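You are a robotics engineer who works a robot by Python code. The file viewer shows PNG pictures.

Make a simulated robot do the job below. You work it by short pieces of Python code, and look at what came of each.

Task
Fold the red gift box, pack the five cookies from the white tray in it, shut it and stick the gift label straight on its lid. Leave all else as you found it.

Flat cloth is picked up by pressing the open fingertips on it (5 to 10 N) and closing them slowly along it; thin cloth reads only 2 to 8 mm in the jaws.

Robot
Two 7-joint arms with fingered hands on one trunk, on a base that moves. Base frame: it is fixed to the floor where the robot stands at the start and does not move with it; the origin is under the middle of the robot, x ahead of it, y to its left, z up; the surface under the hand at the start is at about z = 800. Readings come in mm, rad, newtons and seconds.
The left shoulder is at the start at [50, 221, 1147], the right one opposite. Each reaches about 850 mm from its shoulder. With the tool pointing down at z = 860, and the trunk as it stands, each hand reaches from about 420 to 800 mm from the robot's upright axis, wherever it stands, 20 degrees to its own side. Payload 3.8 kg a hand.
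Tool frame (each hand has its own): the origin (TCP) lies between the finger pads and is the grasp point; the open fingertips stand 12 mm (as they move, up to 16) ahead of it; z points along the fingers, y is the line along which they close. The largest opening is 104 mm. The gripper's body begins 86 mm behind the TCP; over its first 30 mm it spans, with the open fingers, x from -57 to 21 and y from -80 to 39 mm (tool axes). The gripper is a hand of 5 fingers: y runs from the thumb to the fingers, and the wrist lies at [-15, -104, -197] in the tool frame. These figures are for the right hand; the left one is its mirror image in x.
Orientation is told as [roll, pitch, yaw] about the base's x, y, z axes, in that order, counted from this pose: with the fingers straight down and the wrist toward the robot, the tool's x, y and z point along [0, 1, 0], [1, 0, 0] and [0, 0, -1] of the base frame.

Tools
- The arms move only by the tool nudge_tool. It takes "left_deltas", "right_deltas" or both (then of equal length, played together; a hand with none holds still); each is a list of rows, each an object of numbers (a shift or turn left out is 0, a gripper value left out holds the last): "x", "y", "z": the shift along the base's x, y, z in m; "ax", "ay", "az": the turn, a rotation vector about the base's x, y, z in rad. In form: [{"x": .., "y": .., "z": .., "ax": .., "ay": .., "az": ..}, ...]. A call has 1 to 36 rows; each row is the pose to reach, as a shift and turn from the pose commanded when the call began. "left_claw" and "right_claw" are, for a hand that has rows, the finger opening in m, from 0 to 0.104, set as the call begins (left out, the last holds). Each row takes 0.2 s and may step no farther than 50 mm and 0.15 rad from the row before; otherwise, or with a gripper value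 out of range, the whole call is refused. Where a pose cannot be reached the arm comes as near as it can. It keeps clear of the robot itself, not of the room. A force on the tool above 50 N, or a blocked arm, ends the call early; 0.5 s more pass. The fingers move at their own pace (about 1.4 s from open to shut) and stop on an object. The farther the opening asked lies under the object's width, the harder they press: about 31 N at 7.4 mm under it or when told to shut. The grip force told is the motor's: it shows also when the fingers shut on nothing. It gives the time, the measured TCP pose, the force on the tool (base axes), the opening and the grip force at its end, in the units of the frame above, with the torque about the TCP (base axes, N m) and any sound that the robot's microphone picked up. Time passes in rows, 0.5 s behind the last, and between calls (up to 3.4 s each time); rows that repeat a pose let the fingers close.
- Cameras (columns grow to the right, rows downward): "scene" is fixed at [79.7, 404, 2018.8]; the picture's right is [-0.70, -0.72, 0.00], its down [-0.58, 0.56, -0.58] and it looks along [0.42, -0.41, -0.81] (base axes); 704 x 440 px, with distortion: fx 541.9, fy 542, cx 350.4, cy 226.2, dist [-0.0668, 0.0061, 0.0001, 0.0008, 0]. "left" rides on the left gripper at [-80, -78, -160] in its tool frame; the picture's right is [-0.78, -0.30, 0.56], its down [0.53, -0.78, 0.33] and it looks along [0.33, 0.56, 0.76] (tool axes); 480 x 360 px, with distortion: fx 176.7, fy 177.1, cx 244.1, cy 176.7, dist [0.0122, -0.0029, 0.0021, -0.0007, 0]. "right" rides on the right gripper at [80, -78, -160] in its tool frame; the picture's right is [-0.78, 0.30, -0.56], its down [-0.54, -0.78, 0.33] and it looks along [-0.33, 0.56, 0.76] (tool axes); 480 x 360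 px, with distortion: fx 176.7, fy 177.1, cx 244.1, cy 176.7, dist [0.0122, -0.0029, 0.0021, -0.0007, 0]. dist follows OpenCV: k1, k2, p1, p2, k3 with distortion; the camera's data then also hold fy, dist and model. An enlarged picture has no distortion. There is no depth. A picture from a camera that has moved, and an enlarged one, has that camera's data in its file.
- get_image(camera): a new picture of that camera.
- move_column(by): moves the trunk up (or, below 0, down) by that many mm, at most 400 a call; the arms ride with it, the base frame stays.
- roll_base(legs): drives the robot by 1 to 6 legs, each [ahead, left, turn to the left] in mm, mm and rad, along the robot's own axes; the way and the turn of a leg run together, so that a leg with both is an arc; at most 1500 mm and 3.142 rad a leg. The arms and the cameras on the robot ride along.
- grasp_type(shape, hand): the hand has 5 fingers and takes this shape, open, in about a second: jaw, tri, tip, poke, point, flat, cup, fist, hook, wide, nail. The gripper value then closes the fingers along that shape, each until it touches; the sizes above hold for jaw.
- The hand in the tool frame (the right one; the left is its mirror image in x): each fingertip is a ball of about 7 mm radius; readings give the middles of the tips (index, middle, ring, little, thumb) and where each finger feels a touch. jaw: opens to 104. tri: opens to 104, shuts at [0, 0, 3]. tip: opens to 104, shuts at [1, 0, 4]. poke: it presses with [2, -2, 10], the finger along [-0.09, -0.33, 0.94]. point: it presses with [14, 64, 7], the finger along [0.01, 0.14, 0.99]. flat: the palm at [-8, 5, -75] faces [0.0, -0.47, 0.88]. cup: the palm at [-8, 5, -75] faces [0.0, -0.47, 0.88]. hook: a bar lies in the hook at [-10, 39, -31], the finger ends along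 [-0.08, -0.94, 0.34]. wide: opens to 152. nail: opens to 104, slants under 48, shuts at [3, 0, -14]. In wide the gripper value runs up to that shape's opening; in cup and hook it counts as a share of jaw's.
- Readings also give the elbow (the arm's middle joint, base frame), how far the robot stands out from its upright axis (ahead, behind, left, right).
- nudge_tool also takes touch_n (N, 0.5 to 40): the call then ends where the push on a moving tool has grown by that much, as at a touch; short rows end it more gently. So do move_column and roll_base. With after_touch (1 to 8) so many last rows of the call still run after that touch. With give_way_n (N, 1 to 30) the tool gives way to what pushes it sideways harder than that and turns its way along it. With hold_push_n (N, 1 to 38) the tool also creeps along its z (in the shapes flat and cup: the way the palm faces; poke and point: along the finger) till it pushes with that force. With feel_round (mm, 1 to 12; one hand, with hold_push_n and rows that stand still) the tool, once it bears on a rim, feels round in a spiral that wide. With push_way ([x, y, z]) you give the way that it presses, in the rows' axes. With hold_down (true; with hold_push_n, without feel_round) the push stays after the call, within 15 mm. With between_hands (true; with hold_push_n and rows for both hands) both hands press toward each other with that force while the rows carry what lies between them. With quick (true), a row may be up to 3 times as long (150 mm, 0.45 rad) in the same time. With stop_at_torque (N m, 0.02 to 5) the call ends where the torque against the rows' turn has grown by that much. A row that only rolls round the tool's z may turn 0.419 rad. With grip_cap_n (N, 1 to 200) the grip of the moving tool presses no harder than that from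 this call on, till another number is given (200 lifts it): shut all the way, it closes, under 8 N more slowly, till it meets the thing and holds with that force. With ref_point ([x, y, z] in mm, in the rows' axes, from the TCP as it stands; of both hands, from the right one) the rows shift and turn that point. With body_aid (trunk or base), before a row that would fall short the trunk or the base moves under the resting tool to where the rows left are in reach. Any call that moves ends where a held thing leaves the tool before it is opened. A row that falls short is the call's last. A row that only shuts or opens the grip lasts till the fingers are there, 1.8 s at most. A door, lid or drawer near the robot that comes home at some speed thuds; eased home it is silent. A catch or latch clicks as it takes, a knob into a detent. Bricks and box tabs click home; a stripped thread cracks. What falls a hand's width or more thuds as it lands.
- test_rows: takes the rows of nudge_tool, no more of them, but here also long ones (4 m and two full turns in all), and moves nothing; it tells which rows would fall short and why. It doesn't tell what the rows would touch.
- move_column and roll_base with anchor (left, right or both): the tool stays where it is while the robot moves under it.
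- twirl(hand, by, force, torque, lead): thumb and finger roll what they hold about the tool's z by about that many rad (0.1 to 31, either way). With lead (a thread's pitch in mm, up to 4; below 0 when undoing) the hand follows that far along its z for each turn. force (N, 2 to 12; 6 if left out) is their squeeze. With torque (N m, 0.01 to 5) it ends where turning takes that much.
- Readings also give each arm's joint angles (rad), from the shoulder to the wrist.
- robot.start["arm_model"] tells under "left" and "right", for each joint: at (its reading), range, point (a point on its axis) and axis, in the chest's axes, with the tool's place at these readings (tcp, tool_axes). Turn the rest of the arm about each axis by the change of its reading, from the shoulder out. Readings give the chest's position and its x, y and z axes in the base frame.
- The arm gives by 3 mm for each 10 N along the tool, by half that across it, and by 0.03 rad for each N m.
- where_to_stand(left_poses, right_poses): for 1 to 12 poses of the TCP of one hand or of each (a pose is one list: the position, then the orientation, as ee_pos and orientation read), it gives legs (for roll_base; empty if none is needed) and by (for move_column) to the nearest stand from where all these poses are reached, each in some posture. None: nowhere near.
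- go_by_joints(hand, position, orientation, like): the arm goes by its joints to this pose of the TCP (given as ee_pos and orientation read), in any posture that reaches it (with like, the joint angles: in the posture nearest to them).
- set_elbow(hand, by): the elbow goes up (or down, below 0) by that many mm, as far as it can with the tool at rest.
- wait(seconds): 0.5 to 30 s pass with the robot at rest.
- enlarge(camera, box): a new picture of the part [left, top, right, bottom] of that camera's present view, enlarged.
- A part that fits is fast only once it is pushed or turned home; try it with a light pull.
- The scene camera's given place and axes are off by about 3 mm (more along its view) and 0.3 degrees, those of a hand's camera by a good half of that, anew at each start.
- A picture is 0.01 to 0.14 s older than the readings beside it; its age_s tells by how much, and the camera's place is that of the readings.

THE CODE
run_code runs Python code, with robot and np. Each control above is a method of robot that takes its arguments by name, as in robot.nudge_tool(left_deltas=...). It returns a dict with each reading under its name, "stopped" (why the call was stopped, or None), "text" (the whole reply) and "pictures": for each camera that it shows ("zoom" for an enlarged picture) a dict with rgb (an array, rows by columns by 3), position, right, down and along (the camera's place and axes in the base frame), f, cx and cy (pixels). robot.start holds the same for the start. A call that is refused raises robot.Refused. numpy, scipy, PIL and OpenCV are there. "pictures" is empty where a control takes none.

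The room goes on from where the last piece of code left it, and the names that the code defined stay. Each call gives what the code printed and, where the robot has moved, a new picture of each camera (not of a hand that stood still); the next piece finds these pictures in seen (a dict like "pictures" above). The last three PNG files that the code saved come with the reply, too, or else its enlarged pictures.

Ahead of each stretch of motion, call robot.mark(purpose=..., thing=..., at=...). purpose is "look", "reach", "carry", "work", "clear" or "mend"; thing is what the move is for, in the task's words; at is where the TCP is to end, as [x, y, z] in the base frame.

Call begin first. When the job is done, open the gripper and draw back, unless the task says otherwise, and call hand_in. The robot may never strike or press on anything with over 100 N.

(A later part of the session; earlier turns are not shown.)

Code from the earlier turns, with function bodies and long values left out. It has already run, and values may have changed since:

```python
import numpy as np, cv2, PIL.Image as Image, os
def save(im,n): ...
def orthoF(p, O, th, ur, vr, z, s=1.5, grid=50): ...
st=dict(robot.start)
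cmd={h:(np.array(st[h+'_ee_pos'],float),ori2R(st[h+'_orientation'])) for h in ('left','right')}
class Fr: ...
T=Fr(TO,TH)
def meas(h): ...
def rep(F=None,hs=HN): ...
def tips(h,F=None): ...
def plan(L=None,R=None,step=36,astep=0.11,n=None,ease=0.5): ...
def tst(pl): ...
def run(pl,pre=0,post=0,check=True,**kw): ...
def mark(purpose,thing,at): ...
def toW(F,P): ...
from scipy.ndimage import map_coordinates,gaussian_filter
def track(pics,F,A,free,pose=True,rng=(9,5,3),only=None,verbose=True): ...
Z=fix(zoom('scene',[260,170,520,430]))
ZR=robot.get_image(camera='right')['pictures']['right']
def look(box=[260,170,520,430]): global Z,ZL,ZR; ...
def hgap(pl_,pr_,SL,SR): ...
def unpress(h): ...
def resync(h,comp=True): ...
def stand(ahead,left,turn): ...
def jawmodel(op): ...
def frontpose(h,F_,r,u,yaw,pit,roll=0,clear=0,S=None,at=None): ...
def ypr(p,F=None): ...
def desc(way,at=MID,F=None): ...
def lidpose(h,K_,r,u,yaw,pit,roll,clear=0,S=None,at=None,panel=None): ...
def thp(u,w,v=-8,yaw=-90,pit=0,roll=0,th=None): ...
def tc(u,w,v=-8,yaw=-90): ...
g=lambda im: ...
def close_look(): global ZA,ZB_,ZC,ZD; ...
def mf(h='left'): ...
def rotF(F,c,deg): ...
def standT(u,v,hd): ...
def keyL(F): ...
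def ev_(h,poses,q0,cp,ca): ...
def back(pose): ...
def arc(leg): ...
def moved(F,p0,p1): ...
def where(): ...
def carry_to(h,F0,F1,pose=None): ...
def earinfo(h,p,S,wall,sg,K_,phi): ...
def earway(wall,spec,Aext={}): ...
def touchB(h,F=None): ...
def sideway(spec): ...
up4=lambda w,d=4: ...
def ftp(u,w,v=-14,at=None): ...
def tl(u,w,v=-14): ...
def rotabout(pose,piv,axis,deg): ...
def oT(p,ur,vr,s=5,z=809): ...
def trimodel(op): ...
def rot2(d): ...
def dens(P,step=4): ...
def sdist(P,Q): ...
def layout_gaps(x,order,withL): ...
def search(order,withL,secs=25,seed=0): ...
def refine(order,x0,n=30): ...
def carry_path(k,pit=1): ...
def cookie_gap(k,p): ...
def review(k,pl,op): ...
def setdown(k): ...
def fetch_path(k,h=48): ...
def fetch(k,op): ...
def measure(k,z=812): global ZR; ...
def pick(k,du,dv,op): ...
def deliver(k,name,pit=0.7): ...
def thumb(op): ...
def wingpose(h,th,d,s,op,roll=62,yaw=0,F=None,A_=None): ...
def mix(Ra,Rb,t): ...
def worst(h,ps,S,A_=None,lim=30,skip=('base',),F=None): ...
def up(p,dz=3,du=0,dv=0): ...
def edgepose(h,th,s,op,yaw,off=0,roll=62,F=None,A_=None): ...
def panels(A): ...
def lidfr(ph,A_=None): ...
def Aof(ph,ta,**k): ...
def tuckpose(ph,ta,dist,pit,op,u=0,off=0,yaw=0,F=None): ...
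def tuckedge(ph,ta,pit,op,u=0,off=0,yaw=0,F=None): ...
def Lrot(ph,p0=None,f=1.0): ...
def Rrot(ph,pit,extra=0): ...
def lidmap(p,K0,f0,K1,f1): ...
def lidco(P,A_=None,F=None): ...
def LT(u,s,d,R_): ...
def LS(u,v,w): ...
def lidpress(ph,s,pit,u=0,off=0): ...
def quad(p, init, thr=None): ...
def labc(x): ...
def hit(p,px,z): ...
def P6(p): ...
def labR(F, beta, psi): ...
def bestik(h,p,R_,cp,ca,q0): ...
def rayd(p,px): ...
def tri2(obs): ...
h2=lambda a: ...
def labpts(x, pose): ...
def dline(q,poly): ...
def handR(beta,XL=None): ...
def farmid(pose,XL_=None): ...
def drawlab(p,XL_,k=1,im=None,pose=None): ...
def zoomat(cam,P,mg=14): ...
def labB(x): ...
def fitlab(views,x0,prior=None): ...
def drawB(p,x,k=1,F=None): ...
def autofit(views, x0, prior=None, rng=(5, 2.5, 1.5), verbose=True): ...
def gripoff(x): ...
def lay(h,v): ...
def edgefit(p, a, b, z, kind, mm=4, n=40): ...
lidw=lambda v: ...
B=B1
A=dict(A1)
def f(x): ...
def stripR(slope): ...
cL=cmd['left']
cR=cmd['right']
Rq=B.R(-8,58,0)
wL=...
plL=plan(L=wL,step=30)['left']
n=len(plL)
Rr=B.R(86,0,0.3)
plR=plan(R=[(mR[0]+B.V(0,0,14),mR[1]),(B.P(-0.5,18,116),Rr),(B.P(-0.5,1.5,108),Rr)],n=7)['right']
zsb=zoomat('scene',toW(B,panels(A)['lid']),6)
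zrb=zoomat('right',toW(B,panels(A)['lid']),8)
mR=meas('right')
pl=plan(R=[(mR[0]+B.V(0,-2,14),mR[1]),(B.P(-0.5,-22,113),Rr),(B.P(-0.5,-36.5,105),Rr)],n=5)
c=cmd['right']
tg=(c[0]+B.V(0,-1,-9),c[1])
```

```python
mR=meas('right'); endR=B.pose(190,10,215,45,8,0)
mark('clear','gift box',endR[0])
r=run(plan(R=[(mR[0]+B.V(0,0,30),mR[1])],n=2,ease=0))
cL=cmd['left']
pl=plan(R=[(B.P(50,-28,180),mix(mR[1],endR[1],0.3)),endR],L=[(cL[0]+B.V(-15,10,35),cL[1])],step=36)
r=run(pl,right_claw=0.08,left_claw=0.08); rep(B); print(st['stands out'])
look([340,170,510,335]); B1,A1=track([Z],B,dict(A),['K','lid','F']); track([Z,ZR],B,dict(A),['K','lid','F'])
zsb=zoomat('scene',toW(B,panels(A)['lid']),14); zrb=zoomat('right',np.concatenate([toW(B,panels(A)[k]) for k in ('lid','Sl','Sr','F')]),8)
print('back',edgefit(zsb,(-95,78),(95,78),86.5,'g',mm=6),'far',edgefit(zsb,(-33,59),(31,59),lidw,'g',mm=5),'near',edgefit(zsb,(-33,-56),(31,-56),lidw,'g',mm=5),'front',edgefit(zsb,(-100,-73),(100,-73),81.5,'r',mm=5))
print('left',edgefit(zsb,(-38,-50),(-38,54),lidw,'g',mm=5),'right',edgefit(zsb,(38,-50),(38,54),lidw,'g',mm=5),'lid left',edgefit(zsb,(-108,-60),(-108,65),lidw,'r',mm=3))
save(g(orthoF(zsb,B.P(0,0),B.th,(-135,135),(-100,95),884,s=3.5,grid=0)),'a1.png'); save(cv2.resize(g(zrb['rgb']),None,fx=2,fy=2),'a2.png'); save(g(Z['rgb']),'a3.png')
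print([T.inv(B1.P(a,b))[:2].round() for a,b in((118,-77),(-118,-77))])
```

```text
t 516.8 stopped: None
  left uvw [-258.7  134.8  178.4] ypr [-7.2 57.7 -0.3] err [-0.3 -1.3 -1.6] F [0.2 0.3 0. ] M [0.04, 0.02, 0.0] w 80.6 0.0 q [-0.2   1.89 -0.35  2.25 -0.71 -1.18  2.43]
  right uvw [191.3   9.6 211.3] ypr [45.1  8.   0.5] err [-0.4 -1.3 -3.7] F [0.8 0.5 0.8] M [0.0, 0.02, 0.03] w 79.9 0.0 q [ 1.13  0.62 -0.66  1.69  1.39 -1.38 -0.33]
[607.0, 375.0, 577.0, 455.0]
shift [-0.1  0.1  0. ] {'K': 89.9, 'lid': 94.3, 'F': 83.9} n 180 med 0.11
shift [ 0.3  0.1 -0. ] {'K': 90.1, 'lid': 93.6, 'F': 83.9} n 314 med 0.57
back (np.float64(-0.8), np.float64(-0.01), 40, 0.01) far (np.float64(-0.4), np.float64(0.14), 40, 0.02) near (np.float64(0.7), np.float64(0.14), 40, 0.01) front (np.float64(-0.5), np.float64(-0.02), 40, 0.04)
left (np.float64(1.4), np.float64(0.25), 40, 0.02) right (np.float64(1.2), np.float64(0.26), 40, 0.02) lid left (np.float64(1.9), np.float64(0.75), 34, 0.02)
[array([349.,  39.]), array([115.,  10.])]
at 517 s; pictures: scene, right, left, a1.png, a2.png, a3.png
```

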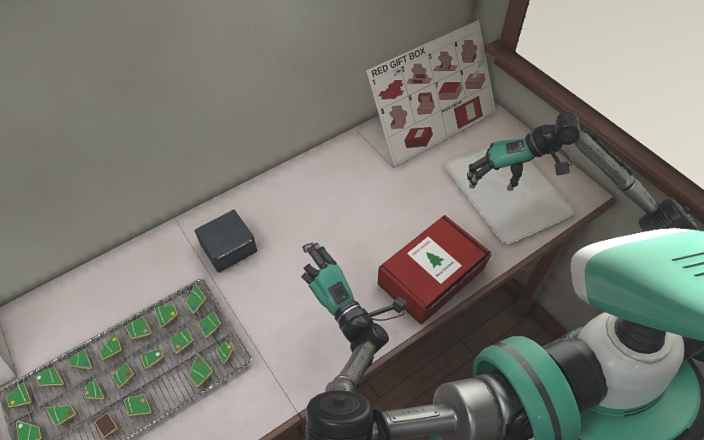

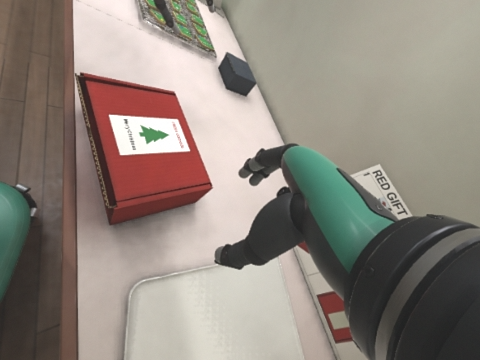

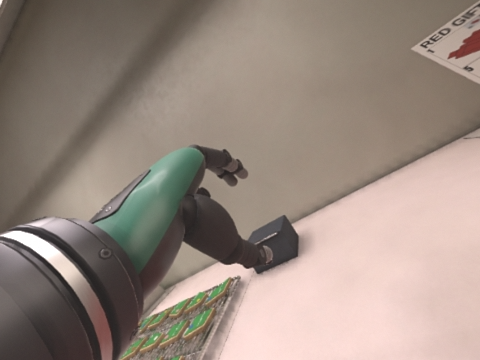

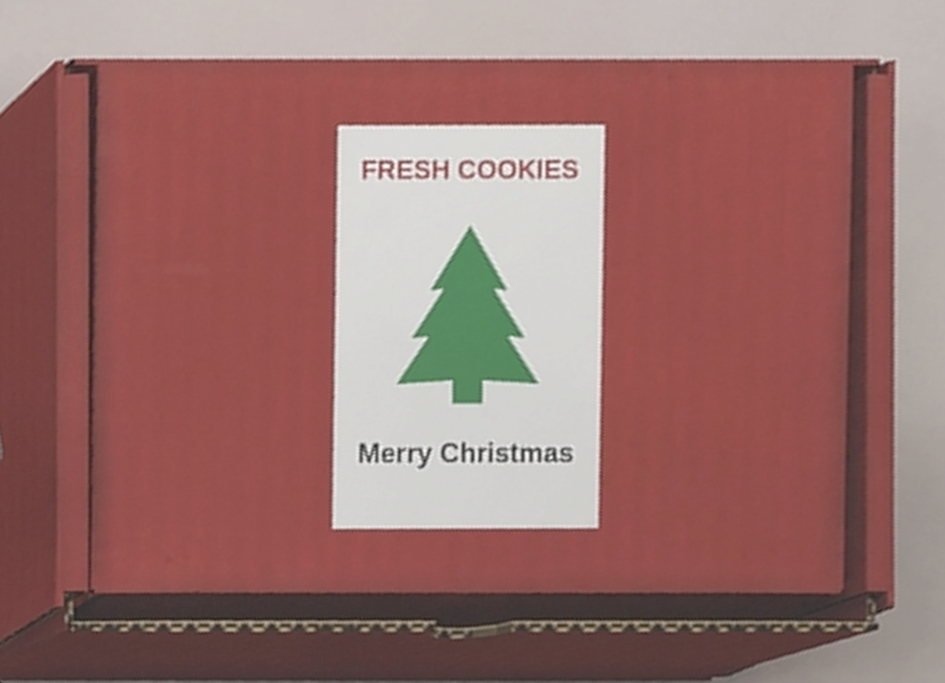

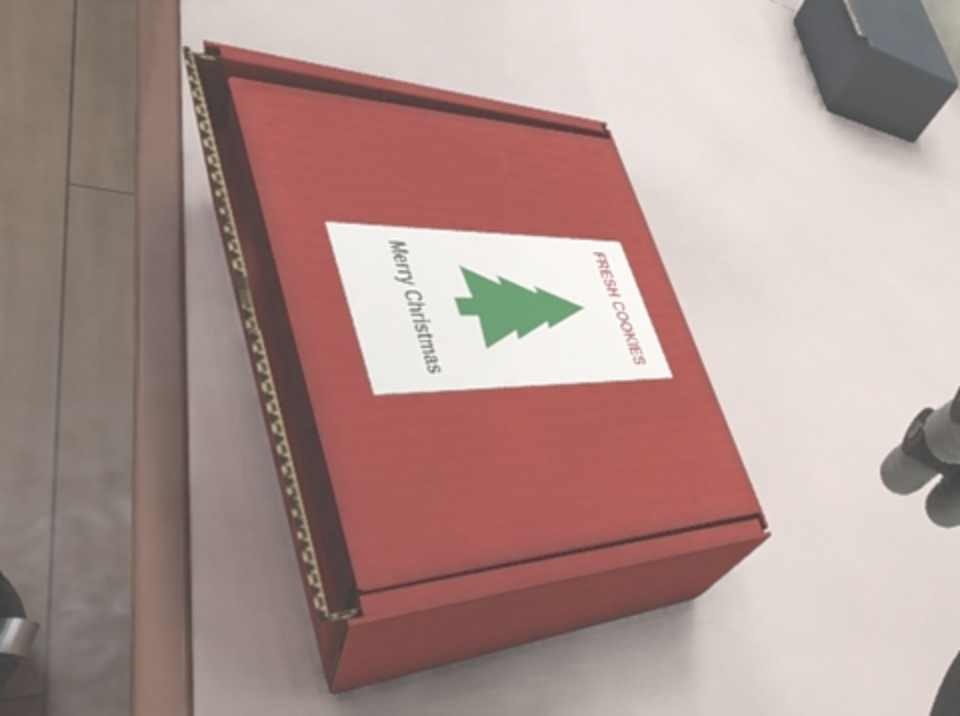

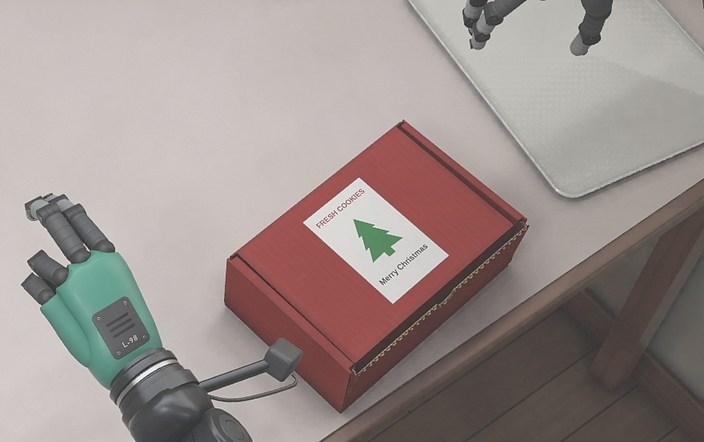

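```python
s0=robot.start['pictures']['scene']['rgb']; s1=robot.get_image(camera='scene')['pictures']['scene']['rgb']
a=gaussian_filter(s0.astype(float),(0.7,0.7,0)); b=gaussian_filter(s1.astype(float),(0.7,0.7,0)); b*=np.median(a)/np.median(b)
d=np.clip(np.abs(a-b).max(2)*4,0,255).astype(np.uint8)
save(np.vstack([np.hstack([s0,s1]),np.hstack([np.dstack([d]*3),((s0.astype(int)+s1)//2).astype(np.uint8)])]),'a1.png')
for nm,(x0,y0,x1,y1) in (('rack',(20,300,240,420)),('tray',(500,140,560,245)),('card',(370,25,495,120)),('dispenser',(190,225,215,272))):
    m=cv2.matchTemplate(s1[y0-6:y1+6,x0-6:x1+6],s0[y0:y1,x0:x1],cv2.TM_CCOEFF_NORMED); iy,ix=np.unravel_index(m.argmax(),m.shape); print(nm,'shift px',ix-6,iy-6,round(float(m.max()),2))
print(T.inv(st['right_elbow']),T.inv(st['left_elbow']))
```

```text
rack shift px 0 0 0.97
tray shift px 5 6 0.1
card shift px 0 0 1.0
dispenser shift px 0 0 0.7
[ 646.69633926 -194.69077585  234.3       ] [-247.61935801 -180.52449124  418.1       ]
at 517 s; pictures: a1.png
```

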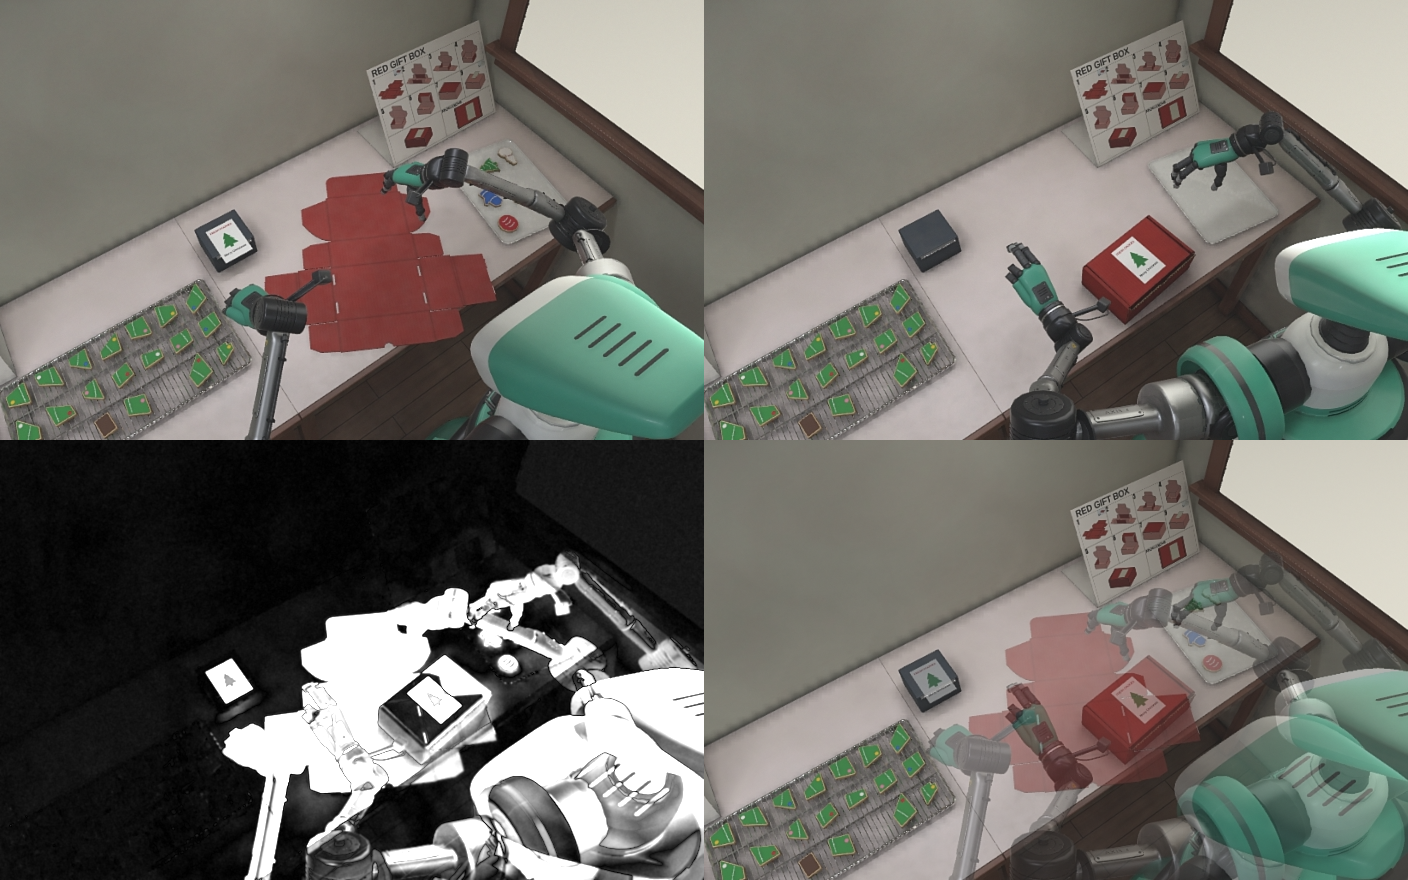

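Request:
hand_in()

```text
Handed in.
```

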